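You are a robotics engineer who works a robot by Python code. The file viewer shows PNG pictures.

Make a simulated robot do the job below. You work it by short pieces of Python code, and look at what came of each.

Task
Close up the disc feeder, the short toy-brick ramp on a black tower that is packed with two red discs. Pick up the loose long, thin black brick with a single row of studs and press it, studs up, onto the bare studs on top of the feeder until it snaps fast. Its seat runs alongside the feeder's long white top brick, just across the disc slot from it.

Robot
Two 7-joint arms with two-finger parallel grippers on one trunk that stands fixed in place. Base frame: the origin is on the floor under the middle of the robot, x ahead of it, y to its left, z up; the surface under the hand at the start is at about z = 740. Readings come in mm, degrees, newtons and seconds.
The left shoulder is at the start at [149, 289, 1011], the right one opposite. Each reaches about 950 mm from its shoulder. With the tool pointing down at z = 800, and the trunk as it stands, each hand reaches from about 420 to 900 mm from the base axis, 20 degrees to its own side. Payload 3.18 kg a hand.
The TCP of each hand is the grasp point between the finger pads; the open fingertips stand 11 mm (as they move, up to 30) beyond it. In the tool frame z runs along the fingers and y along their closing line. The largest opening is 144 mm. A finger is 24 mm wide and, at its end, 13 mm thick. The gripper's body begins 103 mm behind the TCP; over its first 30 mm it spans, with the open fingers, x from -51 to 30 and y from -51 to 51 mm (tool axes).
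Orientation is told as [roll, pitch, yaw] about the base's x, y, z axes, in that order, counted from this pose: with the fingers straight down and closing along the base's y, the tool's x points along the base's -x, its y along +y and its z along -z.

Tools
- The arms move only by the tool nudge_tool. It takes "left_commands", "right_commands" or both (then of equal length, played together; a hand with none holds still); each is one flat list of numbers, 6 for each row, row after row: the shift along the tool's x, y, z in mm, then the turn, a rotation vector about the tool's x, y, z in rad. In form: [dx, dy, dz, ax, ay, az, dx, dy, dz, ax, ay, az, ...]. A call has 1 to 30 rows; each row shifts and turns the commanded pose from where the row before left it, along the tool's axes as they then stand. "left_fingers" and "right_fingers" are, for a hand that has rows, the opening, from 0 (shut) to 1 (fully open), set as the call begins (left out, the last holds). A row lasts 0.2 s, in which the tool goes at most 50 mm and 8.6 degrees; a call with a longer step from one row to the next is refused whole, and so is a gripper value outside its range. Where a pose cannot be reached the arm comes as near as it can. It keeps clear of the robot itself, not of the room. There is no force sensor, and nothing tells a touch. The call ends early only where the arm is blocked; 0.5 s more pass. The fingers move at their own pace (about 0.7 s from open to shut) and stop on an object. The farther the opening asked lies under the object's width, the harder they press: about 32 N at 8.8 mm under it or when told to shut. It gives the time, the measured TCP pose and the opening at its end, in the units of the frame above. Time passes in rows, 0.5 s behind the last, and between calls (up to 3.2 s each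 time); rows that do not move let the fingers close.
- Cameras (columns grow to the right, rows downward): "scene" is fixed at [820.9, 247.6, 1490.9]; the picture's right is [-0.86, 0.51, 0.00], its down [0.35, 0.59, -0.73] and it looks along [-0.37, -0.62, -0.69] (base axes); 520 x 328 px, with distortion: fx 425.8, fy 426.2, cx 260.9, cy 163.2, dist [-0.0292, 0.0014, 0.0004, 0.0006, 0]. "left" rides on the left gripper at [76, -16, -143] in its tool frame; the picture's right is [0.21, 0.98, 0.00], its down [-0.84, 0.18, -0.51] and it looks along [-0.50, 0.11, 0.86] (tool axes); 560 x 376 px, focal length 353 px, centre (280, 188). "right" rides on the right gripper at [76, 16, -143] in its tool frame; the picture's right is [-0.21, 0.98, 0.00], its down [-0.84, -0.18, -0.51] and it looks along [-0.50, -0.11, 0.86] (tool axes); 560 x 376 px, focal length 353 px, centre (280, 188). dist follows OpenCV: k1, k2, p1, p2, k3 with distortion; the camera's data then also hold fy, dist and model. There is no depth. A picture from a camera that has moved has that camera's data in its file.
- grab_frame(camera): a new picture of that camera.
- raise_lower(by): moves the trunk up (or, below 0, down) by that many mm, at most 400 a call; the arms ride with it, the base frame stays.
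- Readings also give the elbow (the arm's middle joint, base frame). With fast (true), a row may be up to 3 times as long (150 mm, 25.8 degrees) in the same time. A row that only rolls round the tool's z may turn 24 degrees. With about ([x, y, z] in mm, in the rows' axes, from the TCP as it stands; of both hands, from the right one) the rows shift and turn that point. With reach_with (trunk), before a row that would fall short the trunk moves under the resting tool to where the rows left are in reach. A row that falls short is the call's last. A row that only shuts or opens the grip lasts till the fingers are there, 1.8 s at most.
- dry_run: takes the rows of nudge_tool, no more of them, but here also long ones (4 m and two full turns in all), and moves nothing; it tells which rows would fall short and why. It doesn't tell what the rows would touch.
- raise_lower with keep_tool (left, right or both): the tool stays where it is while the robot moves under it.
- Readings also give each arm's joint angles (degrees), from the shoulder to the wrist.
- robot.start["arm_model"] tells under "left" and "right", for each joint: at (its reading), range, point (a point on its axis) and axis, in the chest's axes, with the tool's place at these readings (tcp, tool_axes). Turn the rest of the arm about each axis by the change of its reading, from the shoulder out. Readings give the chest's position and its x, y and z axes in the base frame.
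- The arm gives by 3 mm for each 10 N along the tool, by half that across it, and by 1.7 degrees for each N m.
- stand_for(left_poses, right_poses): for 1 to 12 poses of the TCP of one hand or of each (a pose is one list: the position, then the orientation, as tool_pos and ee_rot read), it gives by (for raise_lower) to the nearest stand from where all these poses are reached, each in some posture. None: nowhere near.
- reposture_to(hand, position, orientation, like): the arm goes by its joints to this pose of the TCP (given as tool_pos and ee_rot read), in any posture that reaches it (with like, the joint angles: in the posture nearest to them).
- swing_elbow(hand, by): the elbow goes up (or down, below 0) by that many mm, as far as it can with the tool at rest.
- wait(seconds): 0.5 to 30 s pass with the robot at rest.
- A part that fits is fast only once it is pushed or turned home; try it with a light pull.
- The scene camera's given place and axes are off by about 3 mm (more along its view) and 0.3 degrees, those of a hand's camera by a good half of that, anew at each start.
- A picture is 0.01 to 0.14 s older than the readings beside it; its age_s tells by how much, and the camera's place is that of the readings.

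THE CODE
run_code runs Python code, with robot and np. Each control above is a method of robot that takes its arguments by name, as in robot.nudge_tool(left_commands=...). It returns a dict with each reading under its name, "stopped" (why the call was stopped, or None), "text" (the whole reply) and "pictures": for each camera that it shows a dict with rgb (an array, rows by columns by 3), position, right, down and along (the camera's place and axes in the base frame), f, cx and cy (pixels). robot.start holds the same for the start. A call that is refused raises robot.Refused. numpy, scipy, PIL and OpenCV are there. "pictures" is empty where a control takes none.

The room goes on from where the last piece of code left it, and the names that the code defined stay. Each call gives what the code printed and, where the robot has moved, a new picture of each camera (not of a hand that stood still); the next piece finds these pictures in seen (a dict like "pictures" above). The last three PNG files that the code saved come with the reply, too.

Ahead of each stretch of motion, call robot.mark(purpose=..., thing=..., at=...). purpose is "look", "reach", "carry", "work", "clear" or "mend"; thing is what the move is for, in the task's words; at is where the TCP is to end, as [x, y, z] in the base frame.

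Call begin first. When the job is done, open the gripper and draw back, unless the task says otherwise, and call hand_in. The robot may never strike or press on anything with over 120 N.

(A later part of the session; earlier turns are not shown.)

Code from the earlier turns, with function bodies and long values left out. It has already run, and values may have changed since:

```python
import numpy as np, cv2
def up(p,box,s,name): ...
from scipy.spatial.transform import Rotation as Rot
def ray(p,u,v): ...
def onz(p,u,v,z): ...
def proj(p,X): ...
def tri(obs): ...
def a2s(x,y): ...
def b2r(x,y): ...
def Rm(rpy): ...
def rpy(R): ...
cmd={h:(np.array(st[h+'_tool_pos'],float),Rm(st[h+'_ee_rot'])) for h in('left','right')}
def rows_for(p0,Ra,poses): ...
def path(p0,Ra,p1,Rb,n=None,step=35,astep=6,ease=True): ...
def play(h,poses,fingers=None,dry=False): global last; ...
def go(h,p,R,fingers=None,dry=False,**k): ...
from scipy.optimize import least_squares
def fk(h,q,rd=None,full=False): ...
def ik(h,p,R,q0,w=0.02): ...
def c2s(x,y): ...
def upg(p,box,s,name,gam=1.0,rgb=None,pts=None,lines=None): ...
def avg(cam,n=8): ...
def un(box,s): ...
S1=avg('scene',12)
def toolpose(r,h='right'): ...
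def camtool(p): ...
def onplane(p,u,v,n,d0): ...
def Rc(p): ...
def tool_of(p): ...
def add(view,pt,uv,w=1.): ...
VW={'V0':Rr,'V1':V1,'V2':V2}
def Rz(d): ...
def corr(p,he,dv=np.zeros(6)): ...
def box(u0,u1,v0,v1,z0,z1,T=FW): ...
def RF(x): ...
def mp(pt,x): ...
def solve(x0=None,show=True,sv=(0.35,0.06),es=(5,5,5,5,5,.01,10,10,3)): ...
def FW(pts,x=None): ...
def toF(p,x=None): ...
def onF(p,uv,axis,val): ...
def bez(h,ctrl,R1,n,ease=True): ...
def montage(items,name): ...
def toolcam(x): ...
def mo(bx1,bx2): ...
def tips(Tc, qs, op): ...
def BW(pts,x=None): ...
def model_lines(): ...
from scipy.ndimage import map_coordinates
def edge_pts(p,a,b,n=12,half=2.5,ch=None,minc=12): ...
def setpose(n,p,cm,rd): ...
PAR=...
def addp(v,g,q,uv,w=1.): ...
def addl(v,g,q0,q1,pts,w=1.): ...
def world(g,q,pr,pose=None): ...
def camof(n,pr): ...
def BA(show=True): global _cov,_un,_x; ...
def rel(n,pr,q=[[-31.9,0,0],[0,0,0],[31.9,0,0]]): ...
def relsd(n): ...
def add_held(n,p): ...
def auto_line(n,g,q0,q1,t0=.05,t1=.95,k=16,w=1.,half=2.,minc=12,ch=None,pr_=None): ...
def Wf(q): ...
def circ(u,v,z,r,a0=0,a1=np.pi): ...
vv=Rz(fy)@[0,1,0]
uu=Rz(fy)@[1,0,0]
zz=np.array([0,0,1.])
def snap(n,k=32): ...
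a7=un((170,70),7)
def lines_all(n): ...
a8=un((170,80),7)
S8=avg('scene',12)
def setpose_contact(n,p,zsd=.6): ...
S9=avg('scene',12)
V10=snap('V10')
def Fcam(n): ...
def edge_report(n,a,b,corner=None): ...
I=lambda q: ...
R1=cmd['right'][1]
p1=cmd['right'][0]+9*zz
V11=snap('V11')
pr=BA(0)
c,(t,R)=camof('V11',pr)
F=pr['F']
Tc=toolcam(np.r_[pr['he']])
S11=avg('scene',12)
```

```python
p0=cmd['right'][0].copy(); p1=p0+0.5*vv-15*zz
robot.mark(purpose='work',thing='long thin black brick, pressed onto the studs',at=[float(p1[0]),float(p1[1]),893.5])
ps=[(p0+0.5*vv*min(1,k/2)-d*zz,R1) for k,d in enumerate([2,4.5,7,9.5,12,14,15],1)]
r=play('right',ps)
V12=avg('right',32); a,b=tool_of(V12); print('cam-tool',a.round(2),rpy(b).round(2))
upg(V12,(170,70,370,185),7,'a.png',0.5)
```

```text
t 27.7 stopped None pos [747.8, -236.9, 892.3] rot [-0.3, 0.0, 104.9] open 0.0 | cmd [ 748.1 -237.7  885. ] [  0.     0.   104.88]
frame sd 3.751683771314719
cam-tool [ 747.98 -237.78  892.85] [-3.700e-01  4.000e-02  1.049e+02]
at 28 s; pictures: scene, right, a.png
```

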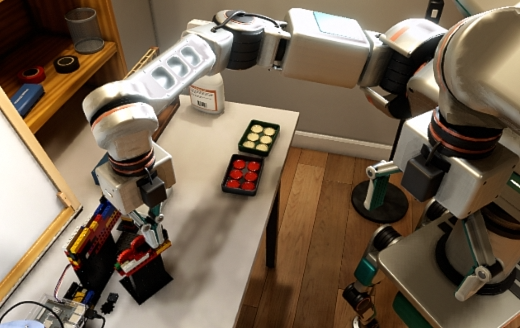

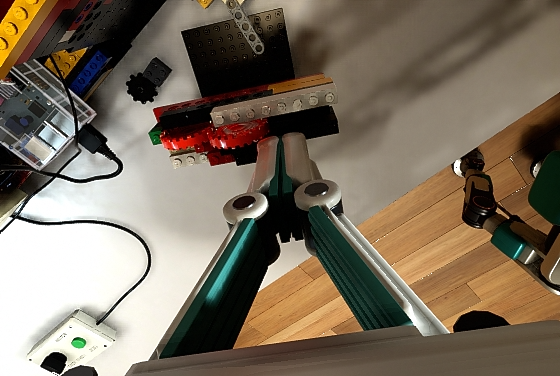

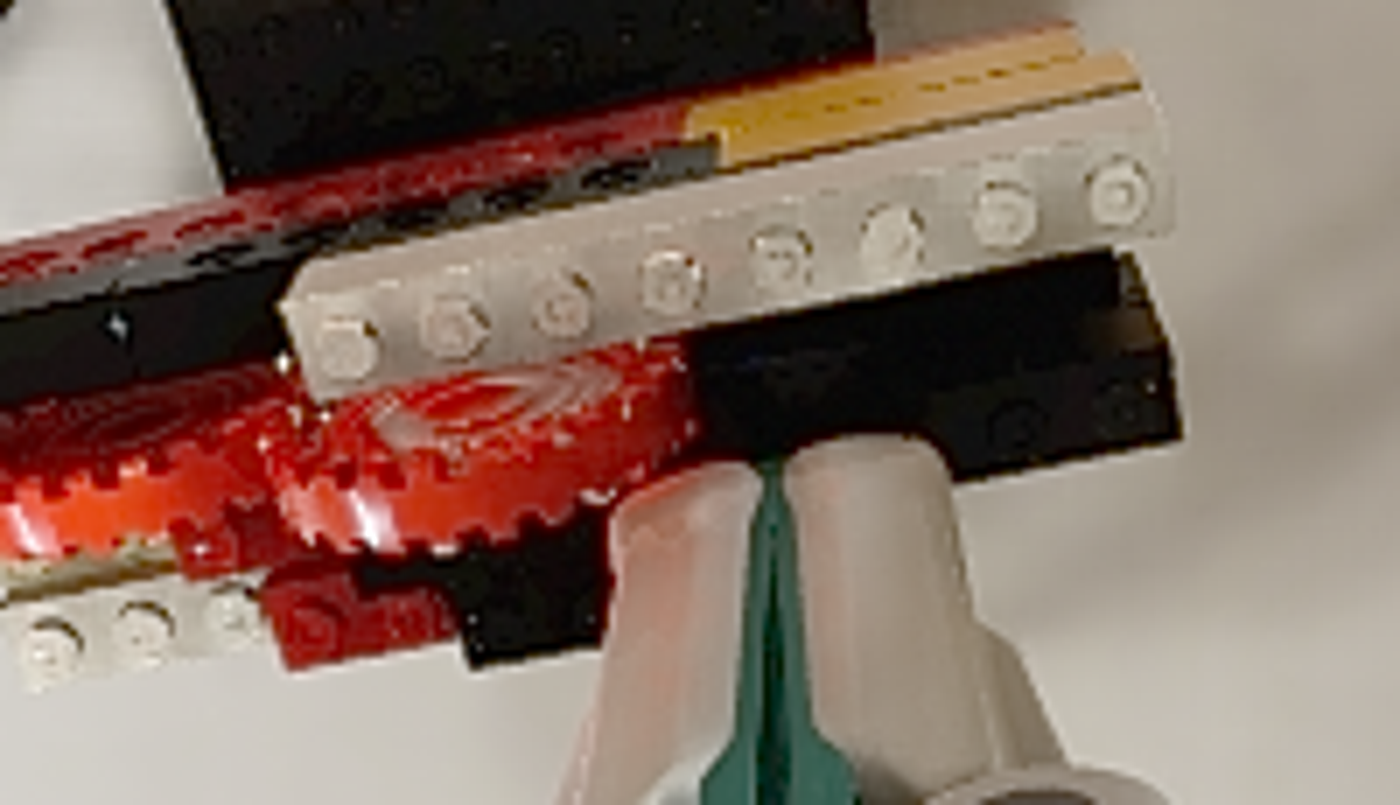

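```python
setpose_contact('V12',V12)
for i,q in enumerate([(1117,193),(1004,216),(892,239),(780,260),(671,283),(563,305),(453,327),(346,349)]): addp('V12','w',(4+8*i,-16,11.3),a7(*q),.8)
addp('V12','w',(63.9,-12.1,9.6),a7(314,405),.6); addp('V12','w',(63.9,-19.9,9.6),a7(279,307),.6)
addp('V12','b',(55.9,11.9,0),a7(468,673),.7); addp('V12','r',(71.9,11.9,0),a7(286,674),.6)
addp('V12','o',(92,8,1.7),a7(48,650),.6); addp('V12','o',(84,8,1.7),a7(140,633),.6)
addl('V12','w',(0,-12.1,9.6),(64,-12.1,9.6),edge_pts(V12,a7(710,328),a7(1095,251)))
addl('V12','b',(40,11.9,0),(56,11.9,0),edge_pts(V12,a7(485,669),a7(585,650),n=6))
pr=BA(0)
edge_report('V12',a7(975,480),a7(1165,442),a7(1185,438))
c,(t,R)=camof('V12',pr); F=pr['F']
print('TCP in feeder frame',((t-F[:3])@Rz(F[3])).round(2),pr['dV12'].round(2))
upg(Fcam('V12'),(205,80,355,175),9,'a.png',0.45,lines=box(.1,63.9,-3.9,3.9,0,9.6,I))
montage([(V11,(300,95,345,140),14,.4),(V12,(302,98,347,143),14,.4)],'b.png')
S12=avg('scene',12); montage([(S11,(105,215,185,310),8,.5),(S12,(105,215,185,310),8,.5)],'c.png')
```

```text
V12 gap if v=0, at u=0,32,64: [0.46 0.72 0.97] corner [-0.07  3.9   9.51]
TCP in feeder frame [29.44  9.86 39.54] [ 0.98  0.05  0.15 -0.   -0.    0.08]
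frame sd 0.7034672186069352
at 28 s; pictures: a.png, b.png, c.png
```

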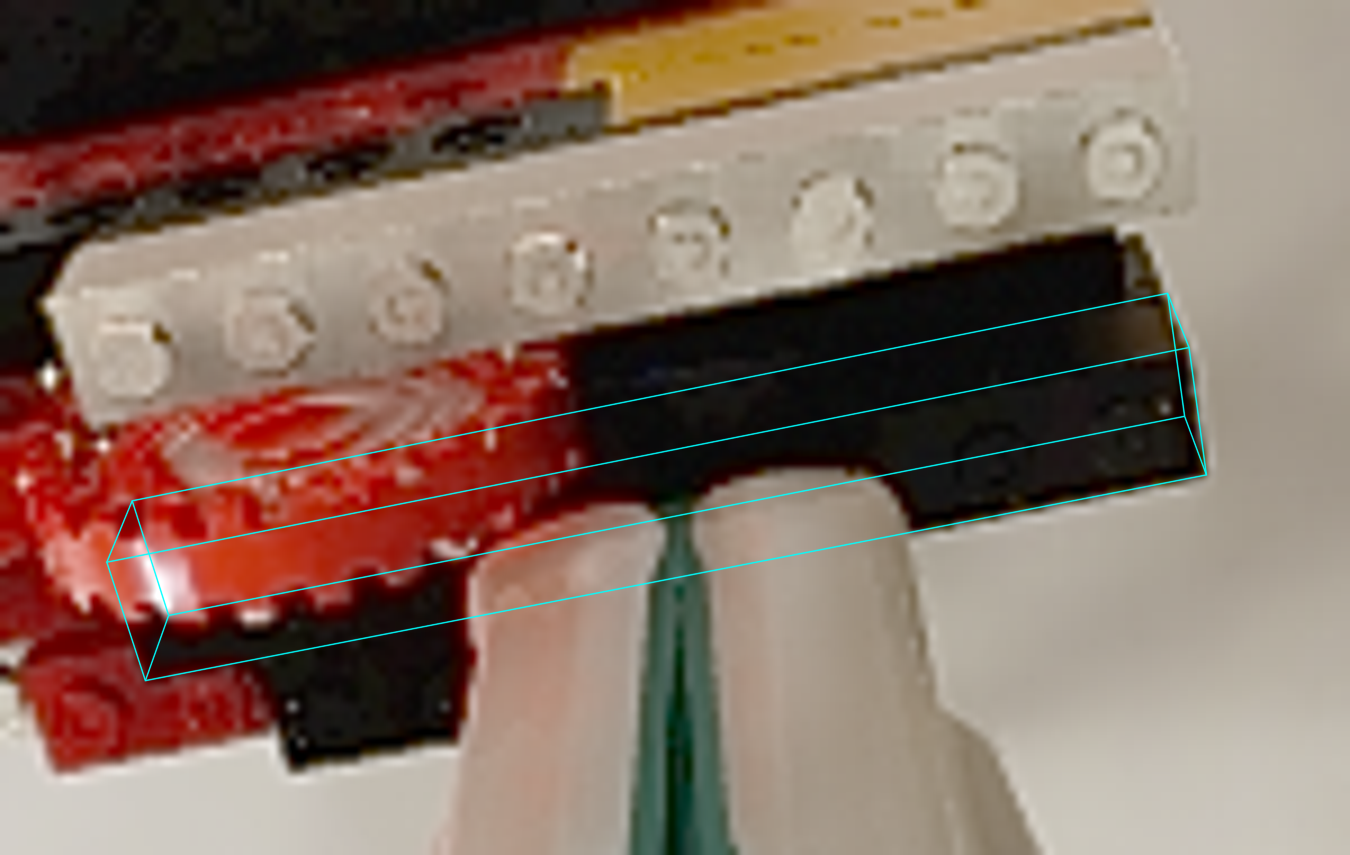

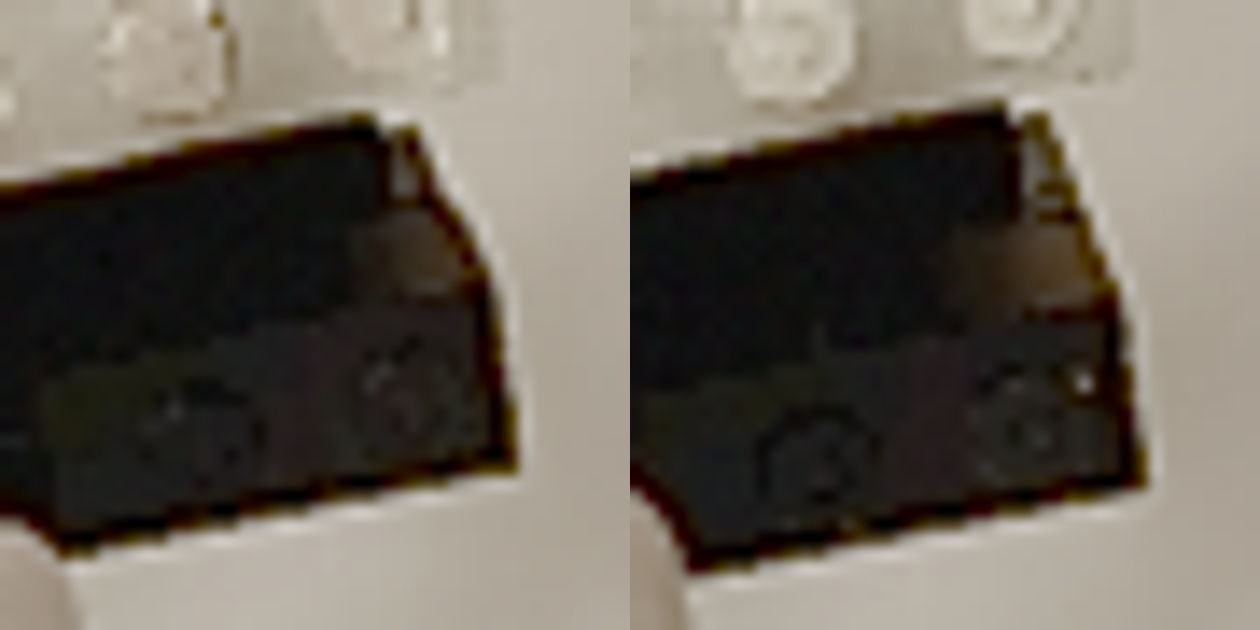

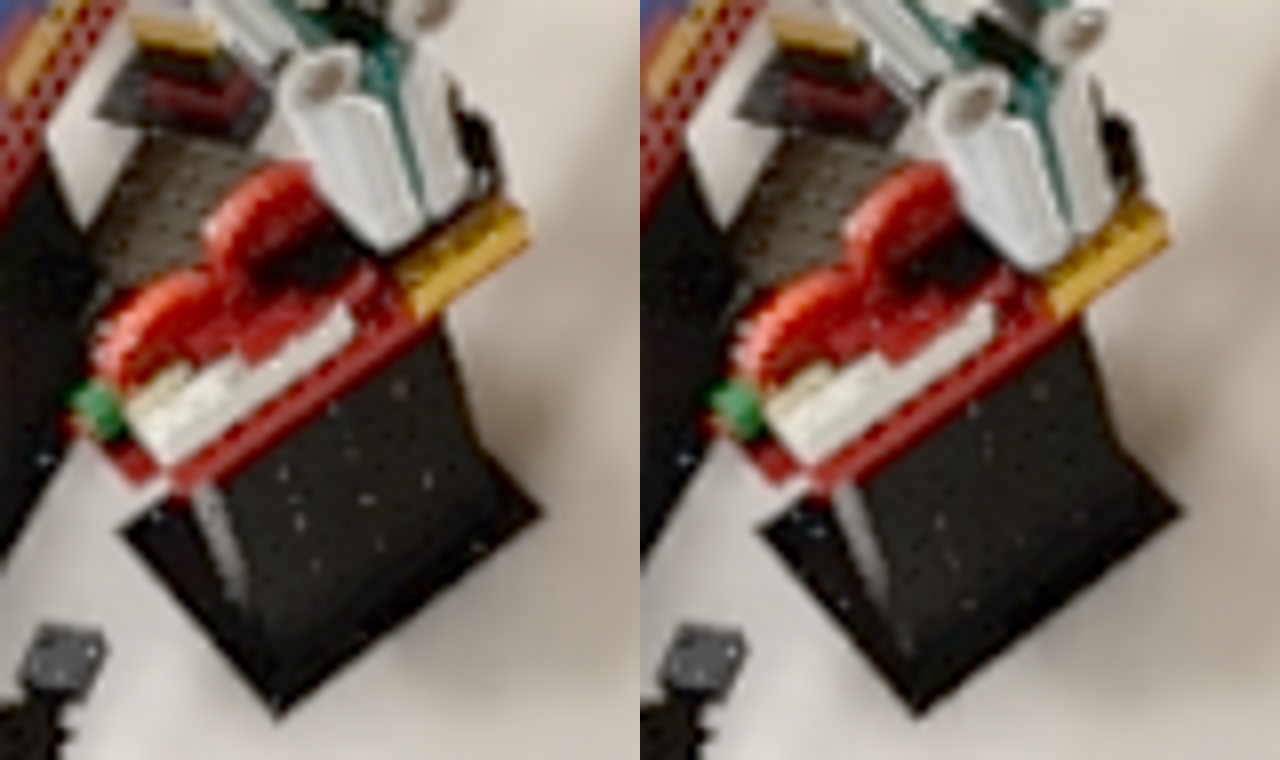

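```python
def shift(pa,pb,bx):
    ga=pa['rgb'].astype(np.float32).mean(2); gb=pb['rgb'].astype(np.float32).mean(2)
    yy,xx=np.mgrid[bx[1]:bx[3],bx[0]:bx[2]]
    A=ga[yy,xx]
    def f(s):
        Bm=map_coordinates(gb,[yy+s[1],xx+s[0]],order=3); return (Bm*s[2]+s[3]-A).ravel()
    return least_squares(f,[0.01,0.01,1,0],diff_step=None,x_scale=[1,1,1,50]).x[:2].round(2)
for nm,p in(('S8',S8),('S9',S9),('S11',S11),('S12',S12)):
    print(nm,'green',shift(S1,p,(111,262,122,272)),'yellow',shift(S1,p,(166,242,174,250)),'base',shift(S1,p,(132,296,148,308)),shift(S1,p,(164,274,176,284)),shift(S1,p,(117,277,126,286)))
```

```text
S8 green [0.01 0.14] yellow [0.13 0.06] base [-0.02  0.19] [-0.    0.32] [-0.04  0.11]
S9 green [-0.03  0.07] yellow [0.03 0.03] base [-0.02  0.18] [0.   0.34] [-0.04  0.13]
S11 green [ 0.45 -0.41] yellow [0.06 0.93] base [ 0.28 -0.09] [0.02 0.12] [ 0.58 -0.29]
S12 green [ 0.3  -0.25] yellow [0.48 0.05] base [ 0.12 -0.06] [0.08 0.03] [ 0.48 -0.43]
at 28 s; pictures: none, as the robot has not moved
```

```python
p0=cmd['right'][0].copy()
r=play('right',[(p0-d*zz-0.4*vv*d/6,R1) for d in (2,4,6,6)])
V13=avg('right',32); a,b=tool_of(V13); print('cam-tool',a.round(2),rpy(b).round(2))
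def rawgap(p,xs=(312,332)):
    out=[]
    g=p['rgb'].astype(float).mean(2)
    return out
for nm,bx in(('white',(225,95,335,122)),('blackend',(312,120,345,142)),('1x2',(232,158,256,170)),('outer',(170,150,205,168))):
    print(nm,shift(V12,V13,bx))
upg(V13,(170,70,370,185),7,'a.png',0.5)
```

```text
t 28.6 stopped None pos [747.7, -236.8, 892.0] rot [-0.5, 0.2, 104.7] open 0.0 | cmd [ 748.2 -238.   879. ] [  0.     0.   104.88]
frame sd 3.445962298924332
cam-tool [ 748.48 -237.3   891.67] [ -0.6    0.23 104.74]
white [0.03 0.05]
blackend [0.08 0.12]
1x2 [0.07 0.08]
outer [0.02 0.05]
at 29 s; pictures: scene, a.png
```

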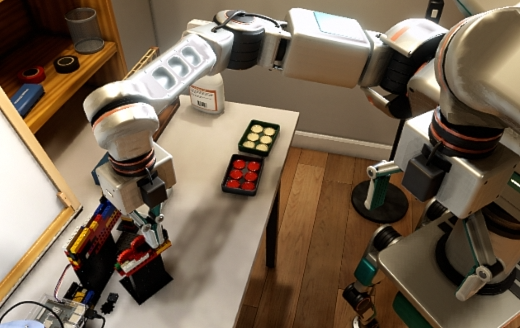

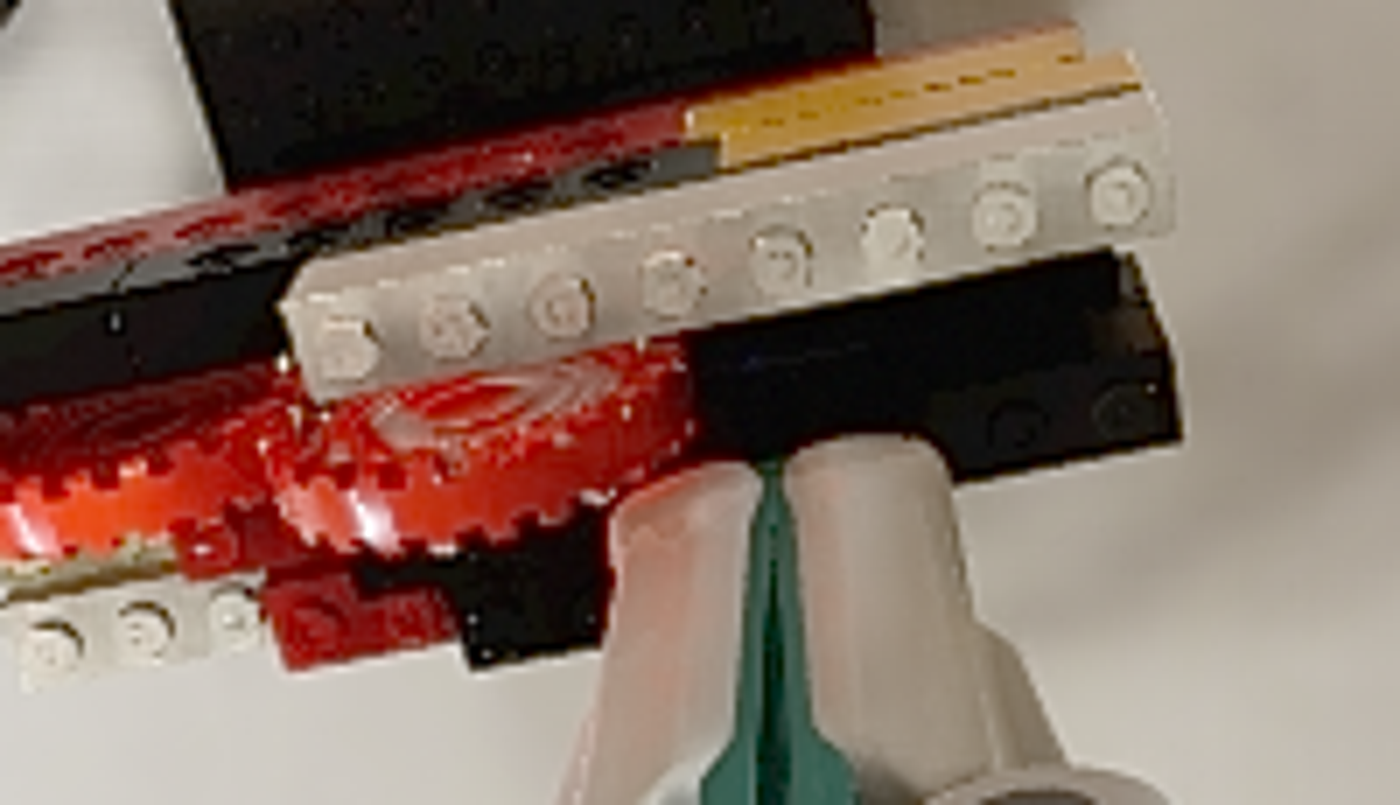

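```python
p0=cmd['right'][0].copy(); p1=p0.copy(); p1[2]=897.5
tgt=np.array([751.3,-237.3,888.5])
robot.mark(purpose='reach',thing='ends of the seated black brick, for a light pull test',at=[float(x) for x in tgt])
r=go('right',p1,R1,n=4)
p2=np.array([tgt[0],tgt[1],897.5])
r=play('right',path(p1,R1,p2,R1,n=4),fingers=71/144)
V14=snap('V14')
upg(V14,(170,70,370,185),7,'a.png',0.5)
```

```text
t 30.5 stopped None pos [747.4, -238.8, 897.4] rot [0.0, -0.2, 104.8] open 0.0 | cmd [ 748.2 -238.   897.5] [  0.     0.   104.88]
t 32.8 stopped None pos [750.4, -237.2, 896.1] rot [-0.2, -0.2, 104.8] open 70.6 | cmd [ 751.3 -237.3  897.5] [  0.     0.   104.88]
frame sd 4.265271742202933
cam-tool [ 751.46 -238.38  896.07] [-2.6000e-01 -7.0000e-02  1.0475e+02]
at 33 s; pictures: scene, right, a.png
```

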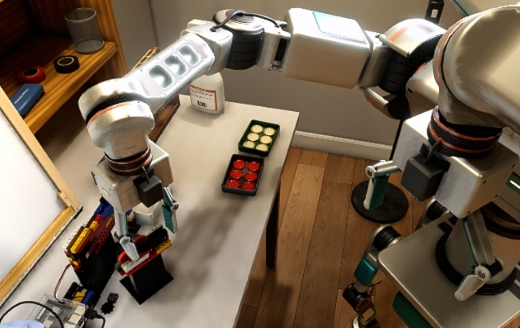

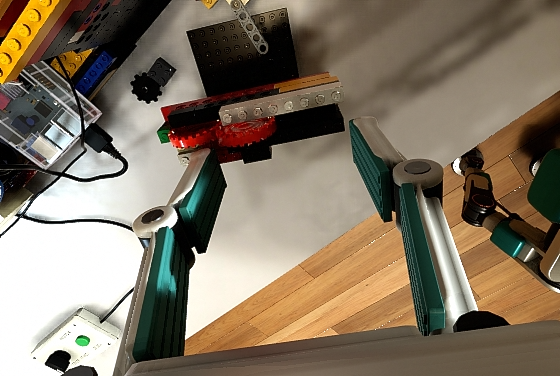

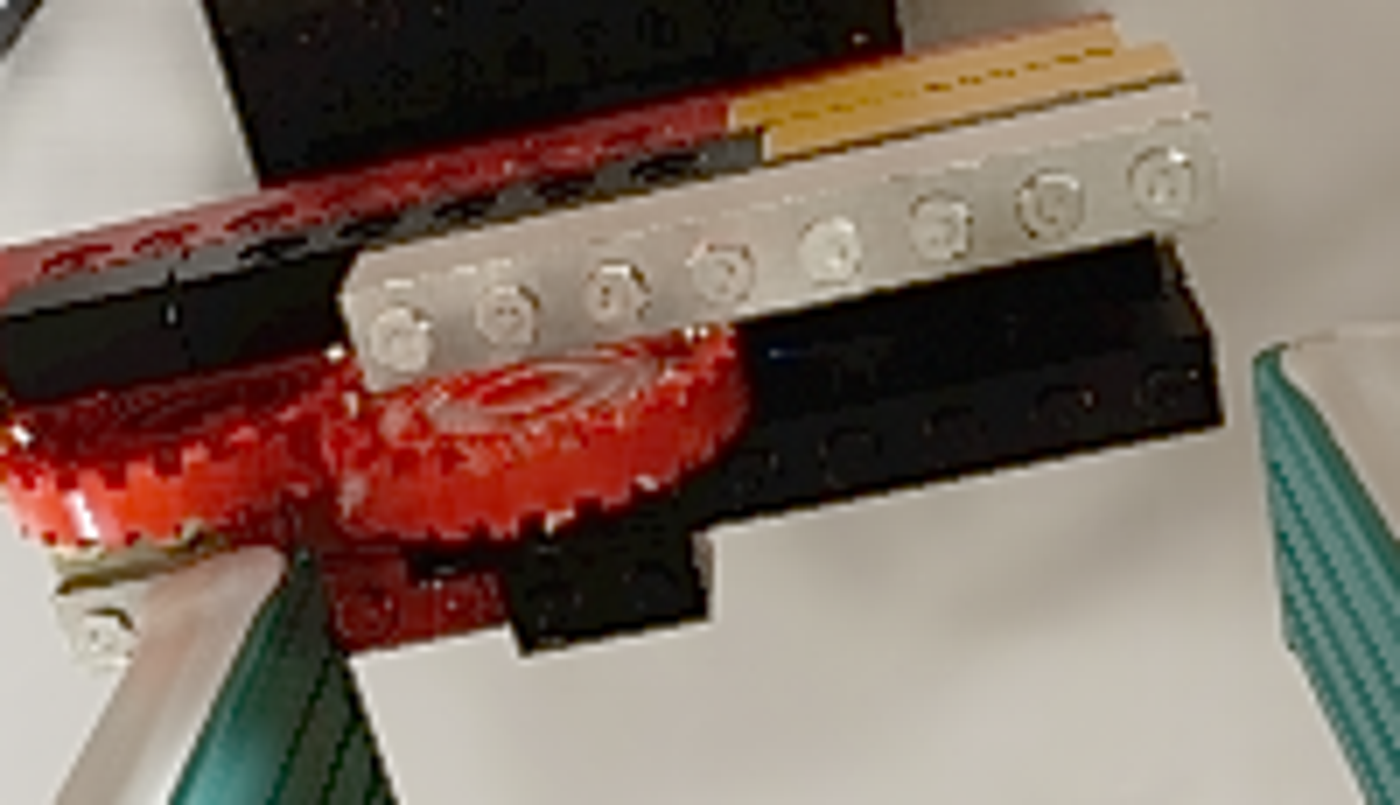

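```python
PAR['dV14']=(np.zeros(6),np.zeros(6),[1.2,1.2,.5,.08,.08,.4])
for i,q in enumerate([(1162,181),(1050,204),(939,227),(829,249),(722,271),(614,293),(507,316),(401,338)]): addp('V14','w',(4+8*i,-16,11.3),a7(*q),.8)
addp('V14','w',(63.9,-12.1,9.6),a7(371,395),.6); addp('V14','w',(63.9,-19.9,9.6),a7(337,296),.6)
addp('V14','b',(55.9,11.9,0),a7(521,658),.7); addp('V14','b',(40.1,11.9,0),a7(711,619),.7)
addp('V14','o',(92,8,1.7),a7(105,638),.5)
addl('V14','w',(0,-12.1,9.6),(64,-12.1,9.6),edge_pts(V14,a7(765,317),a7(1140,239)))
addl('V14','b',(40,11.9,0),(56,11.9,0),edge_pts(V14,a7(538,654),a7(695,622),n=8))
pr=BA(0)
edge_report('V14',a7(725,527),a7(1205,430),a7(1225,426))
print('phantom',rel('V14',pr).round(2),pr['dV14'].round(2))
upg(Fcam('V14'),(205,80,355,175),9,'a.png',0.45,lines=box(.1,63.9,-3.9,3.9,0,9.6,I))
```

```text
V14 gap if v=0, at u=0,32,64: [0.55 0.61 0.66] corner [-0.01  3.9   9.9 ]
phantom [[ 1.54 -0.37 11.75]
 [33.44 -0.3  11.92]
 [65.34 -0.23 12.08]] [ 1.51  0.09 -0.14 -0.01 -0.01  0.1 ]
at 33 s; pictures: a.png
```

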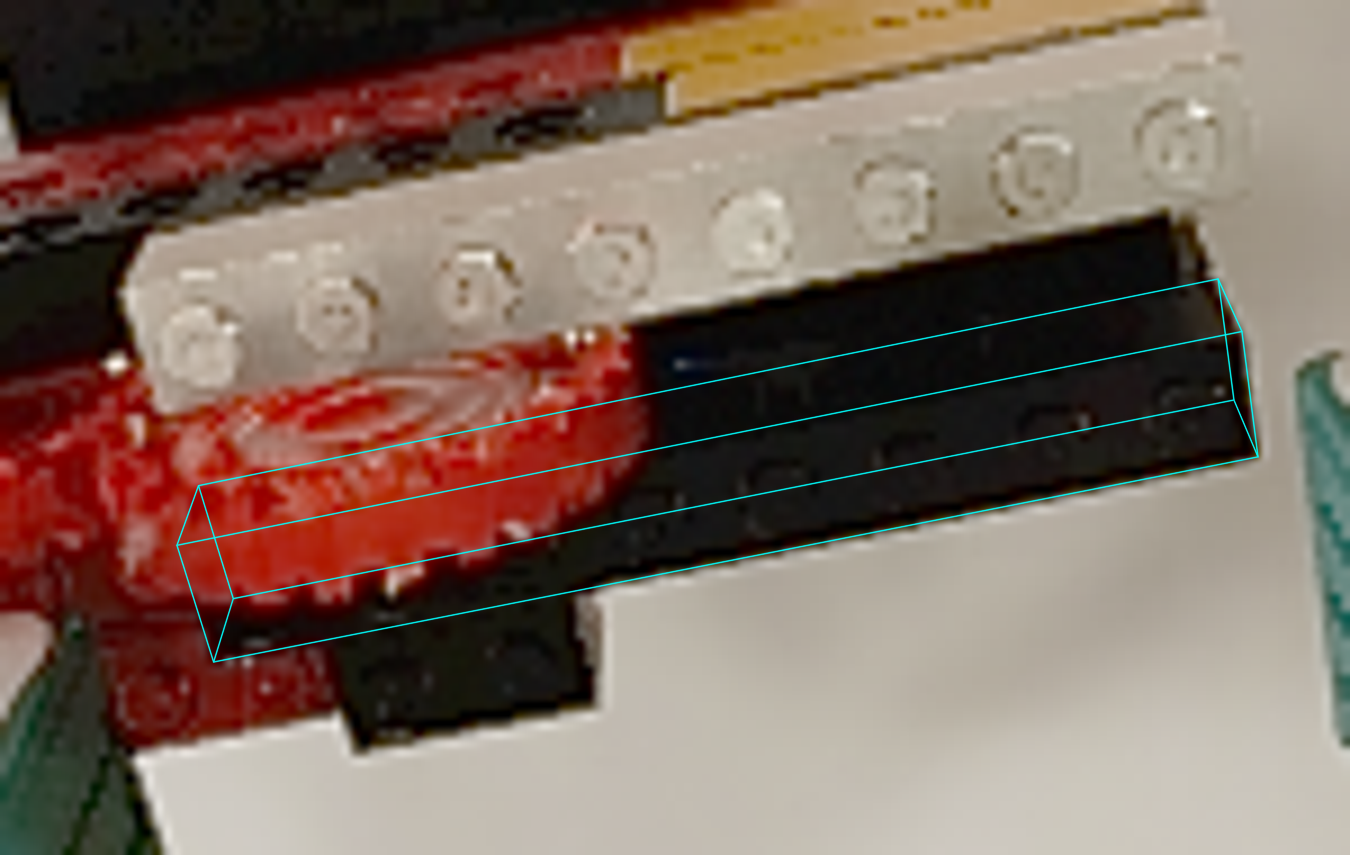

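```python
p1=cmd['right'][0]-1.2*uu+0.3*vv; p1[2]=888.6
r=go('right',p1,R1,n=4)
r=play('right',[(p1,R1)]*2,fingers=55/144)
V15=avg('right',24); S15=avg('scene',12); a,b=tool_of(V15); print('cam-tool',a.round(2),rpy(b).round(2))
upg(V15,(170,80,370,195),7,'a.png',0.5)
```

```text
t 34.0 stopped None pos [748.4, -237.2, 888.3] rot [-0.1, -0.2, 104.8] open 70.6 | cmd [ 750.1 -237.3  888.6] [  0.     0.   104.88]
t 34.7 stopped None pos [748.4, -237.1, 888.5] rot [-0.2, -0.2, 104.8] open 63.7 | cmd [ 750.1 -237.3  888.6] [  0.     0.   104.88]
frame sd 4.169293825343634
frame sd 0.7031730625641897
cam-tool [ 748.85 -238.01  889.12] [ -0.23  -0.19 104.86]
at 35 s; pictures: scene, right, a.png
```

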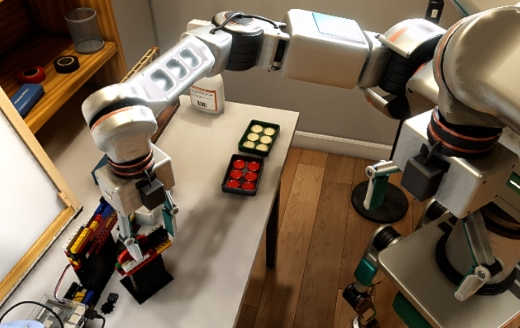

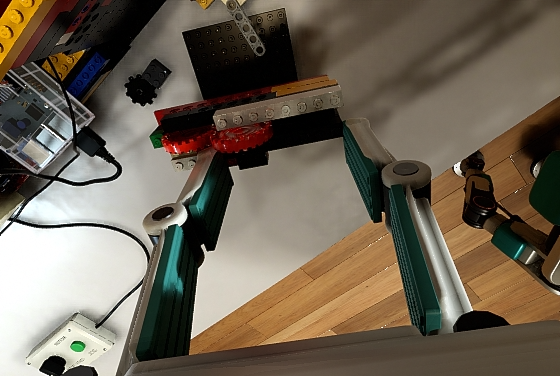

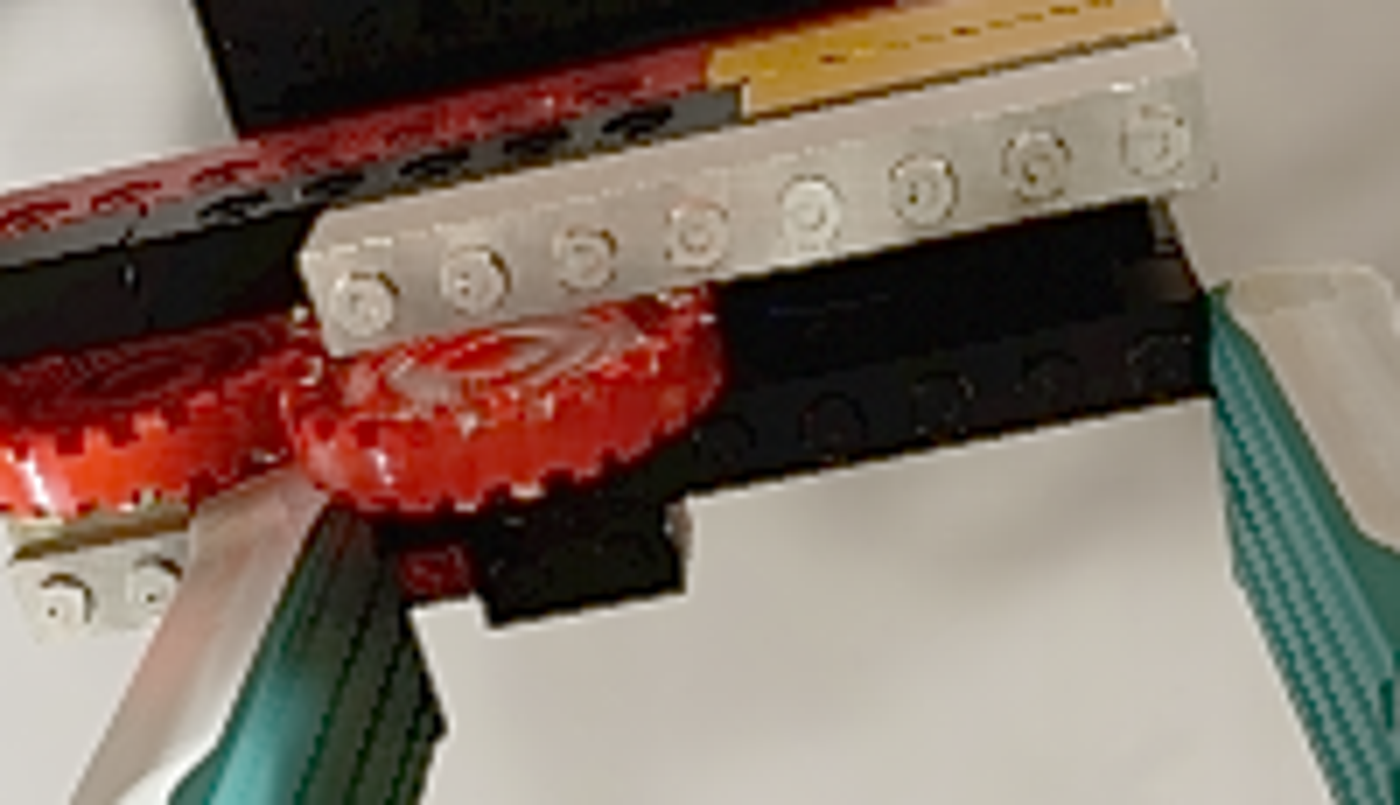

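```python
p0=cmd['right'][0].copy()
robot.mark(purpose='work',thing='light pull test on the seated black brick',at=[float(x) for x in p0+2.8*zz])
r=play('right',[(p0+1.4*zz,R1),(p0+2.8*zz,R1)])
V16=avg('right',24); S16=avg('scene',12); a,b=tool_of(V16); print('cam-tool',a.round(2),rpy(b).round(2))
def lines3(p):
    o=[]
    for a,b in[((740,282),(1130,202)),((720,490),(1190,398)),((510,627),(670,595))]:
        e=edge_pts(p,a8(*a),a8(*b),n=16,half=3.5); o.append(np.polyval(np.polyfit(e[:,0],e[:,1],1),300 if a[0]>600 else 254))
    return np.round(o,2)
print('white edge, brick edge, 1x2 edge',lines3(V15),lines3(V16))
for nm,bx in(('white',(225,95,335,122)),('plate',(178,25,230,70)),('gear',(120,65,175,110))): print(nm,shift(V15,V16,bx))
print('scene green',shift(S15,S16,(111,262,122,272)),'base',shift(S15,S16,(132,296,148,308)),shift(S15,S16,(164,274,176,284)),shift(S15,S16,(117,277,126,286)))
upg(V16,(170,80,370,195),7,'a.png',0.5)
```

```text
t 35.5 stopped None pos [750.2, -238.2, 892.2] rot [-0.1, -0.3, 104.8] open 63.7 | cmd [ 750.1 -237.3  891.4] [  0.     0.   104.88]
frame sd 5.325511735910765
frame sd 0.70290308198333
cam-tool [ 749.96 -238.09  890.68] [-2.0000e-02 -1.3000e-01  1.0474e+02]
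white edge, brick edge, 1x2 edge [113.92 144.51 166.78] [113.92 144.51 166.77]
white [-0.01 -0.  ]
plate [ 0.13 -0.04]
gear [ 0.49 -0.37]
scene green [-0.04 -0.18] base [-0.   -0.66] [ 0.03 -0.78] [-0.08 -0.64]
at 36 s; pictures: scene, a.png
```

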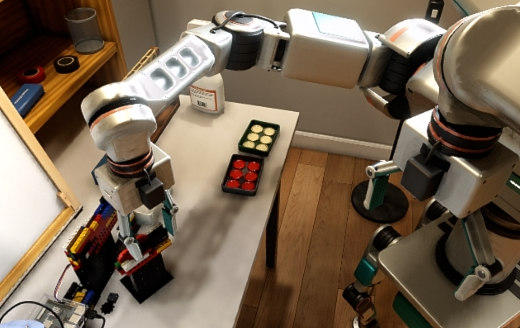

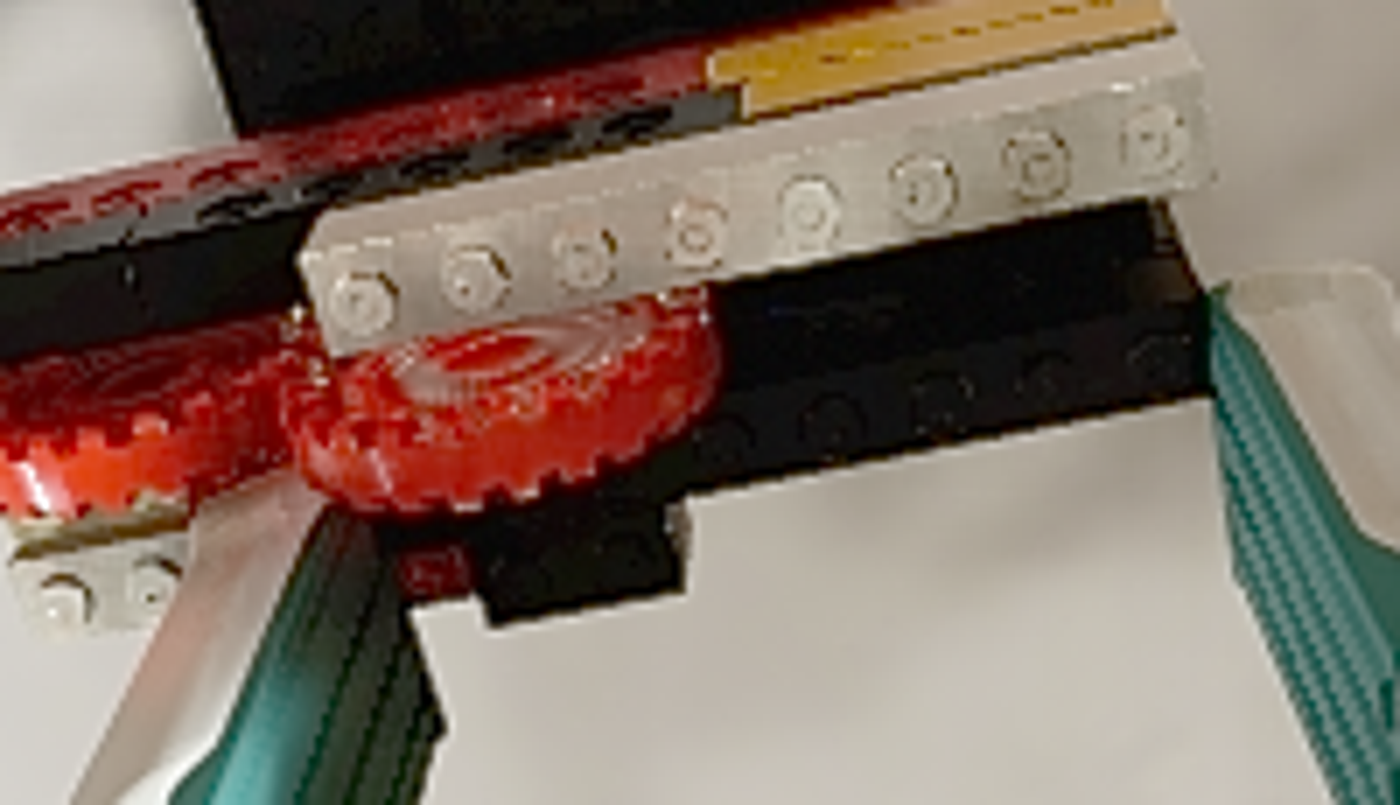

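```python
p1=p0-0.4*zz
robot.mark(purpose='work',thing='feeder set back down after the pull test',at=[float(x) for x in p1])
r=play('right',[(p0+1.2*zz,R1),(p1,R1)])
end=np.array([700,-235,1000.])
robot.mark(purpose='clear',thing='long thin black brick',at=[float(x) for x in end])
r=play('right',[(p1,R1)],fingers=73/144)
ps=[(p1+d*zz,R1) for d in(6,18,36)]
r=play('right',ps)
ps=bez('right',[[p1[0],p1[1],975],end],R1,4,ease=False)
r=play('right',ps,fingers=1.0)
V17=avg('right',24); S17=avg('scene',12)
cc=corr(V17,pr['he']); c=proj(cc,world('s',[[45,0,5]],pr))[0]; print(c)
upg(V17,(int(c[0])-70,max(0,int(c[1])-80),int(c[0])+70,max(0,int(c[1])-80)+120),9,'a.png',0.5)
montage([(S1,(105,210,185,310),8,.5),(S17,(105,210,185,310),8,.5)],'b.png')
print('feeder shift px',shift(S1,S17,(111,262,122,272)),shift(S1,S17,(132,296,148,308)),shift(S1,S17,(164,274,176,284)))
```

```text
t 36.3 stopped None pos [750.7, -237.8, 887.9] rot [-0.2, -0.2, 104.8] open 63.7 | cmd [ 750.1 -237.3  888.2] [  0.     0.   104.88]
t 37.0 stopped None pos [750.4, -238.0, 888.1] rot [0.0, 0.2, 104.8] open 72.6 | cmd [ 750.1 -237.3  888.2] [  0.     0.   104.88]
t 38.3 stopped None pos [750.2, -235.7, 921.8] rot [-0.1, 0.2, 105.0] open 72.6 | cmd [ 750.1 -237.3  924.2] [  0.     0.   104.88]
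t 39.8 stopped None pos [700.3, -237.6, 999.9] rot [-0.2, 0.1, 104.8] open 143.9 | cmd [ 700. -235. 1000.] [  0.     0.   104.88]
frame sd 5.983676209027569
frame sd 0.703988464704906
[199.78737159  84.81750851]
feeder shift px [ 0.8  -0.45] [ 0.65 -0.33] [0.36 0.23]
at 40 s; pictures: scene, right, a.png, b.png
```

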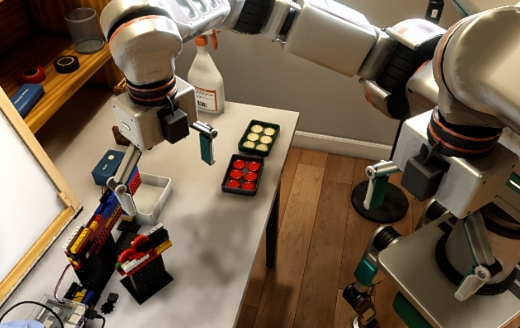

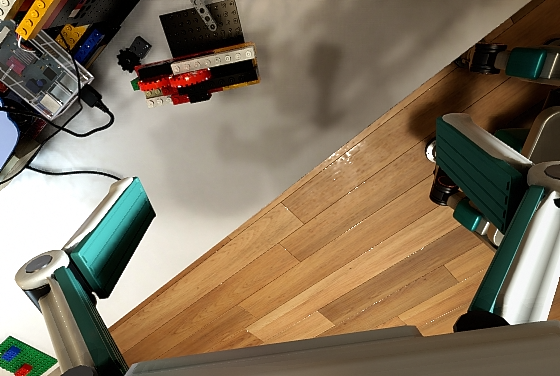

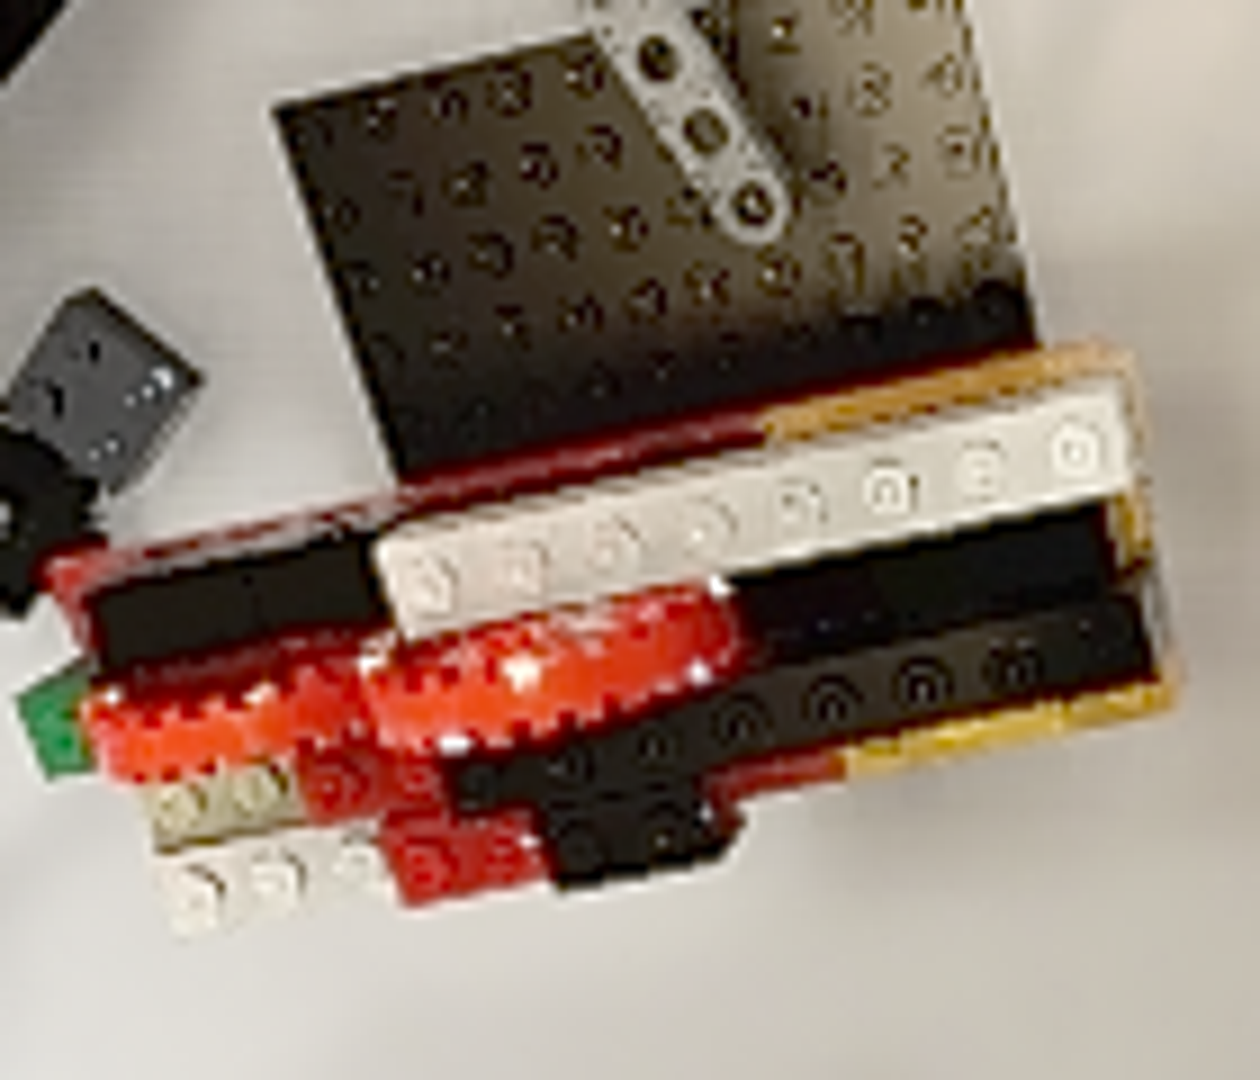

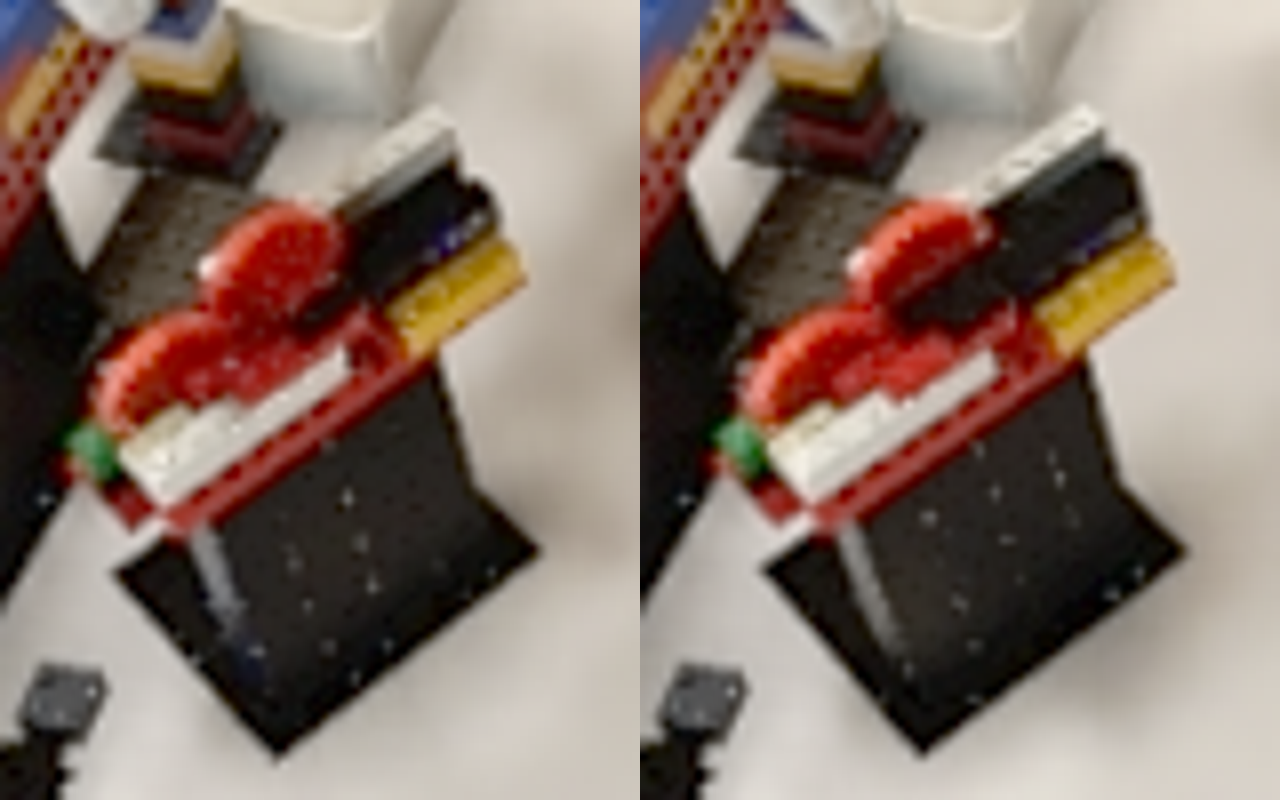

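Request:
hand_in()

```text
Handed in.
```

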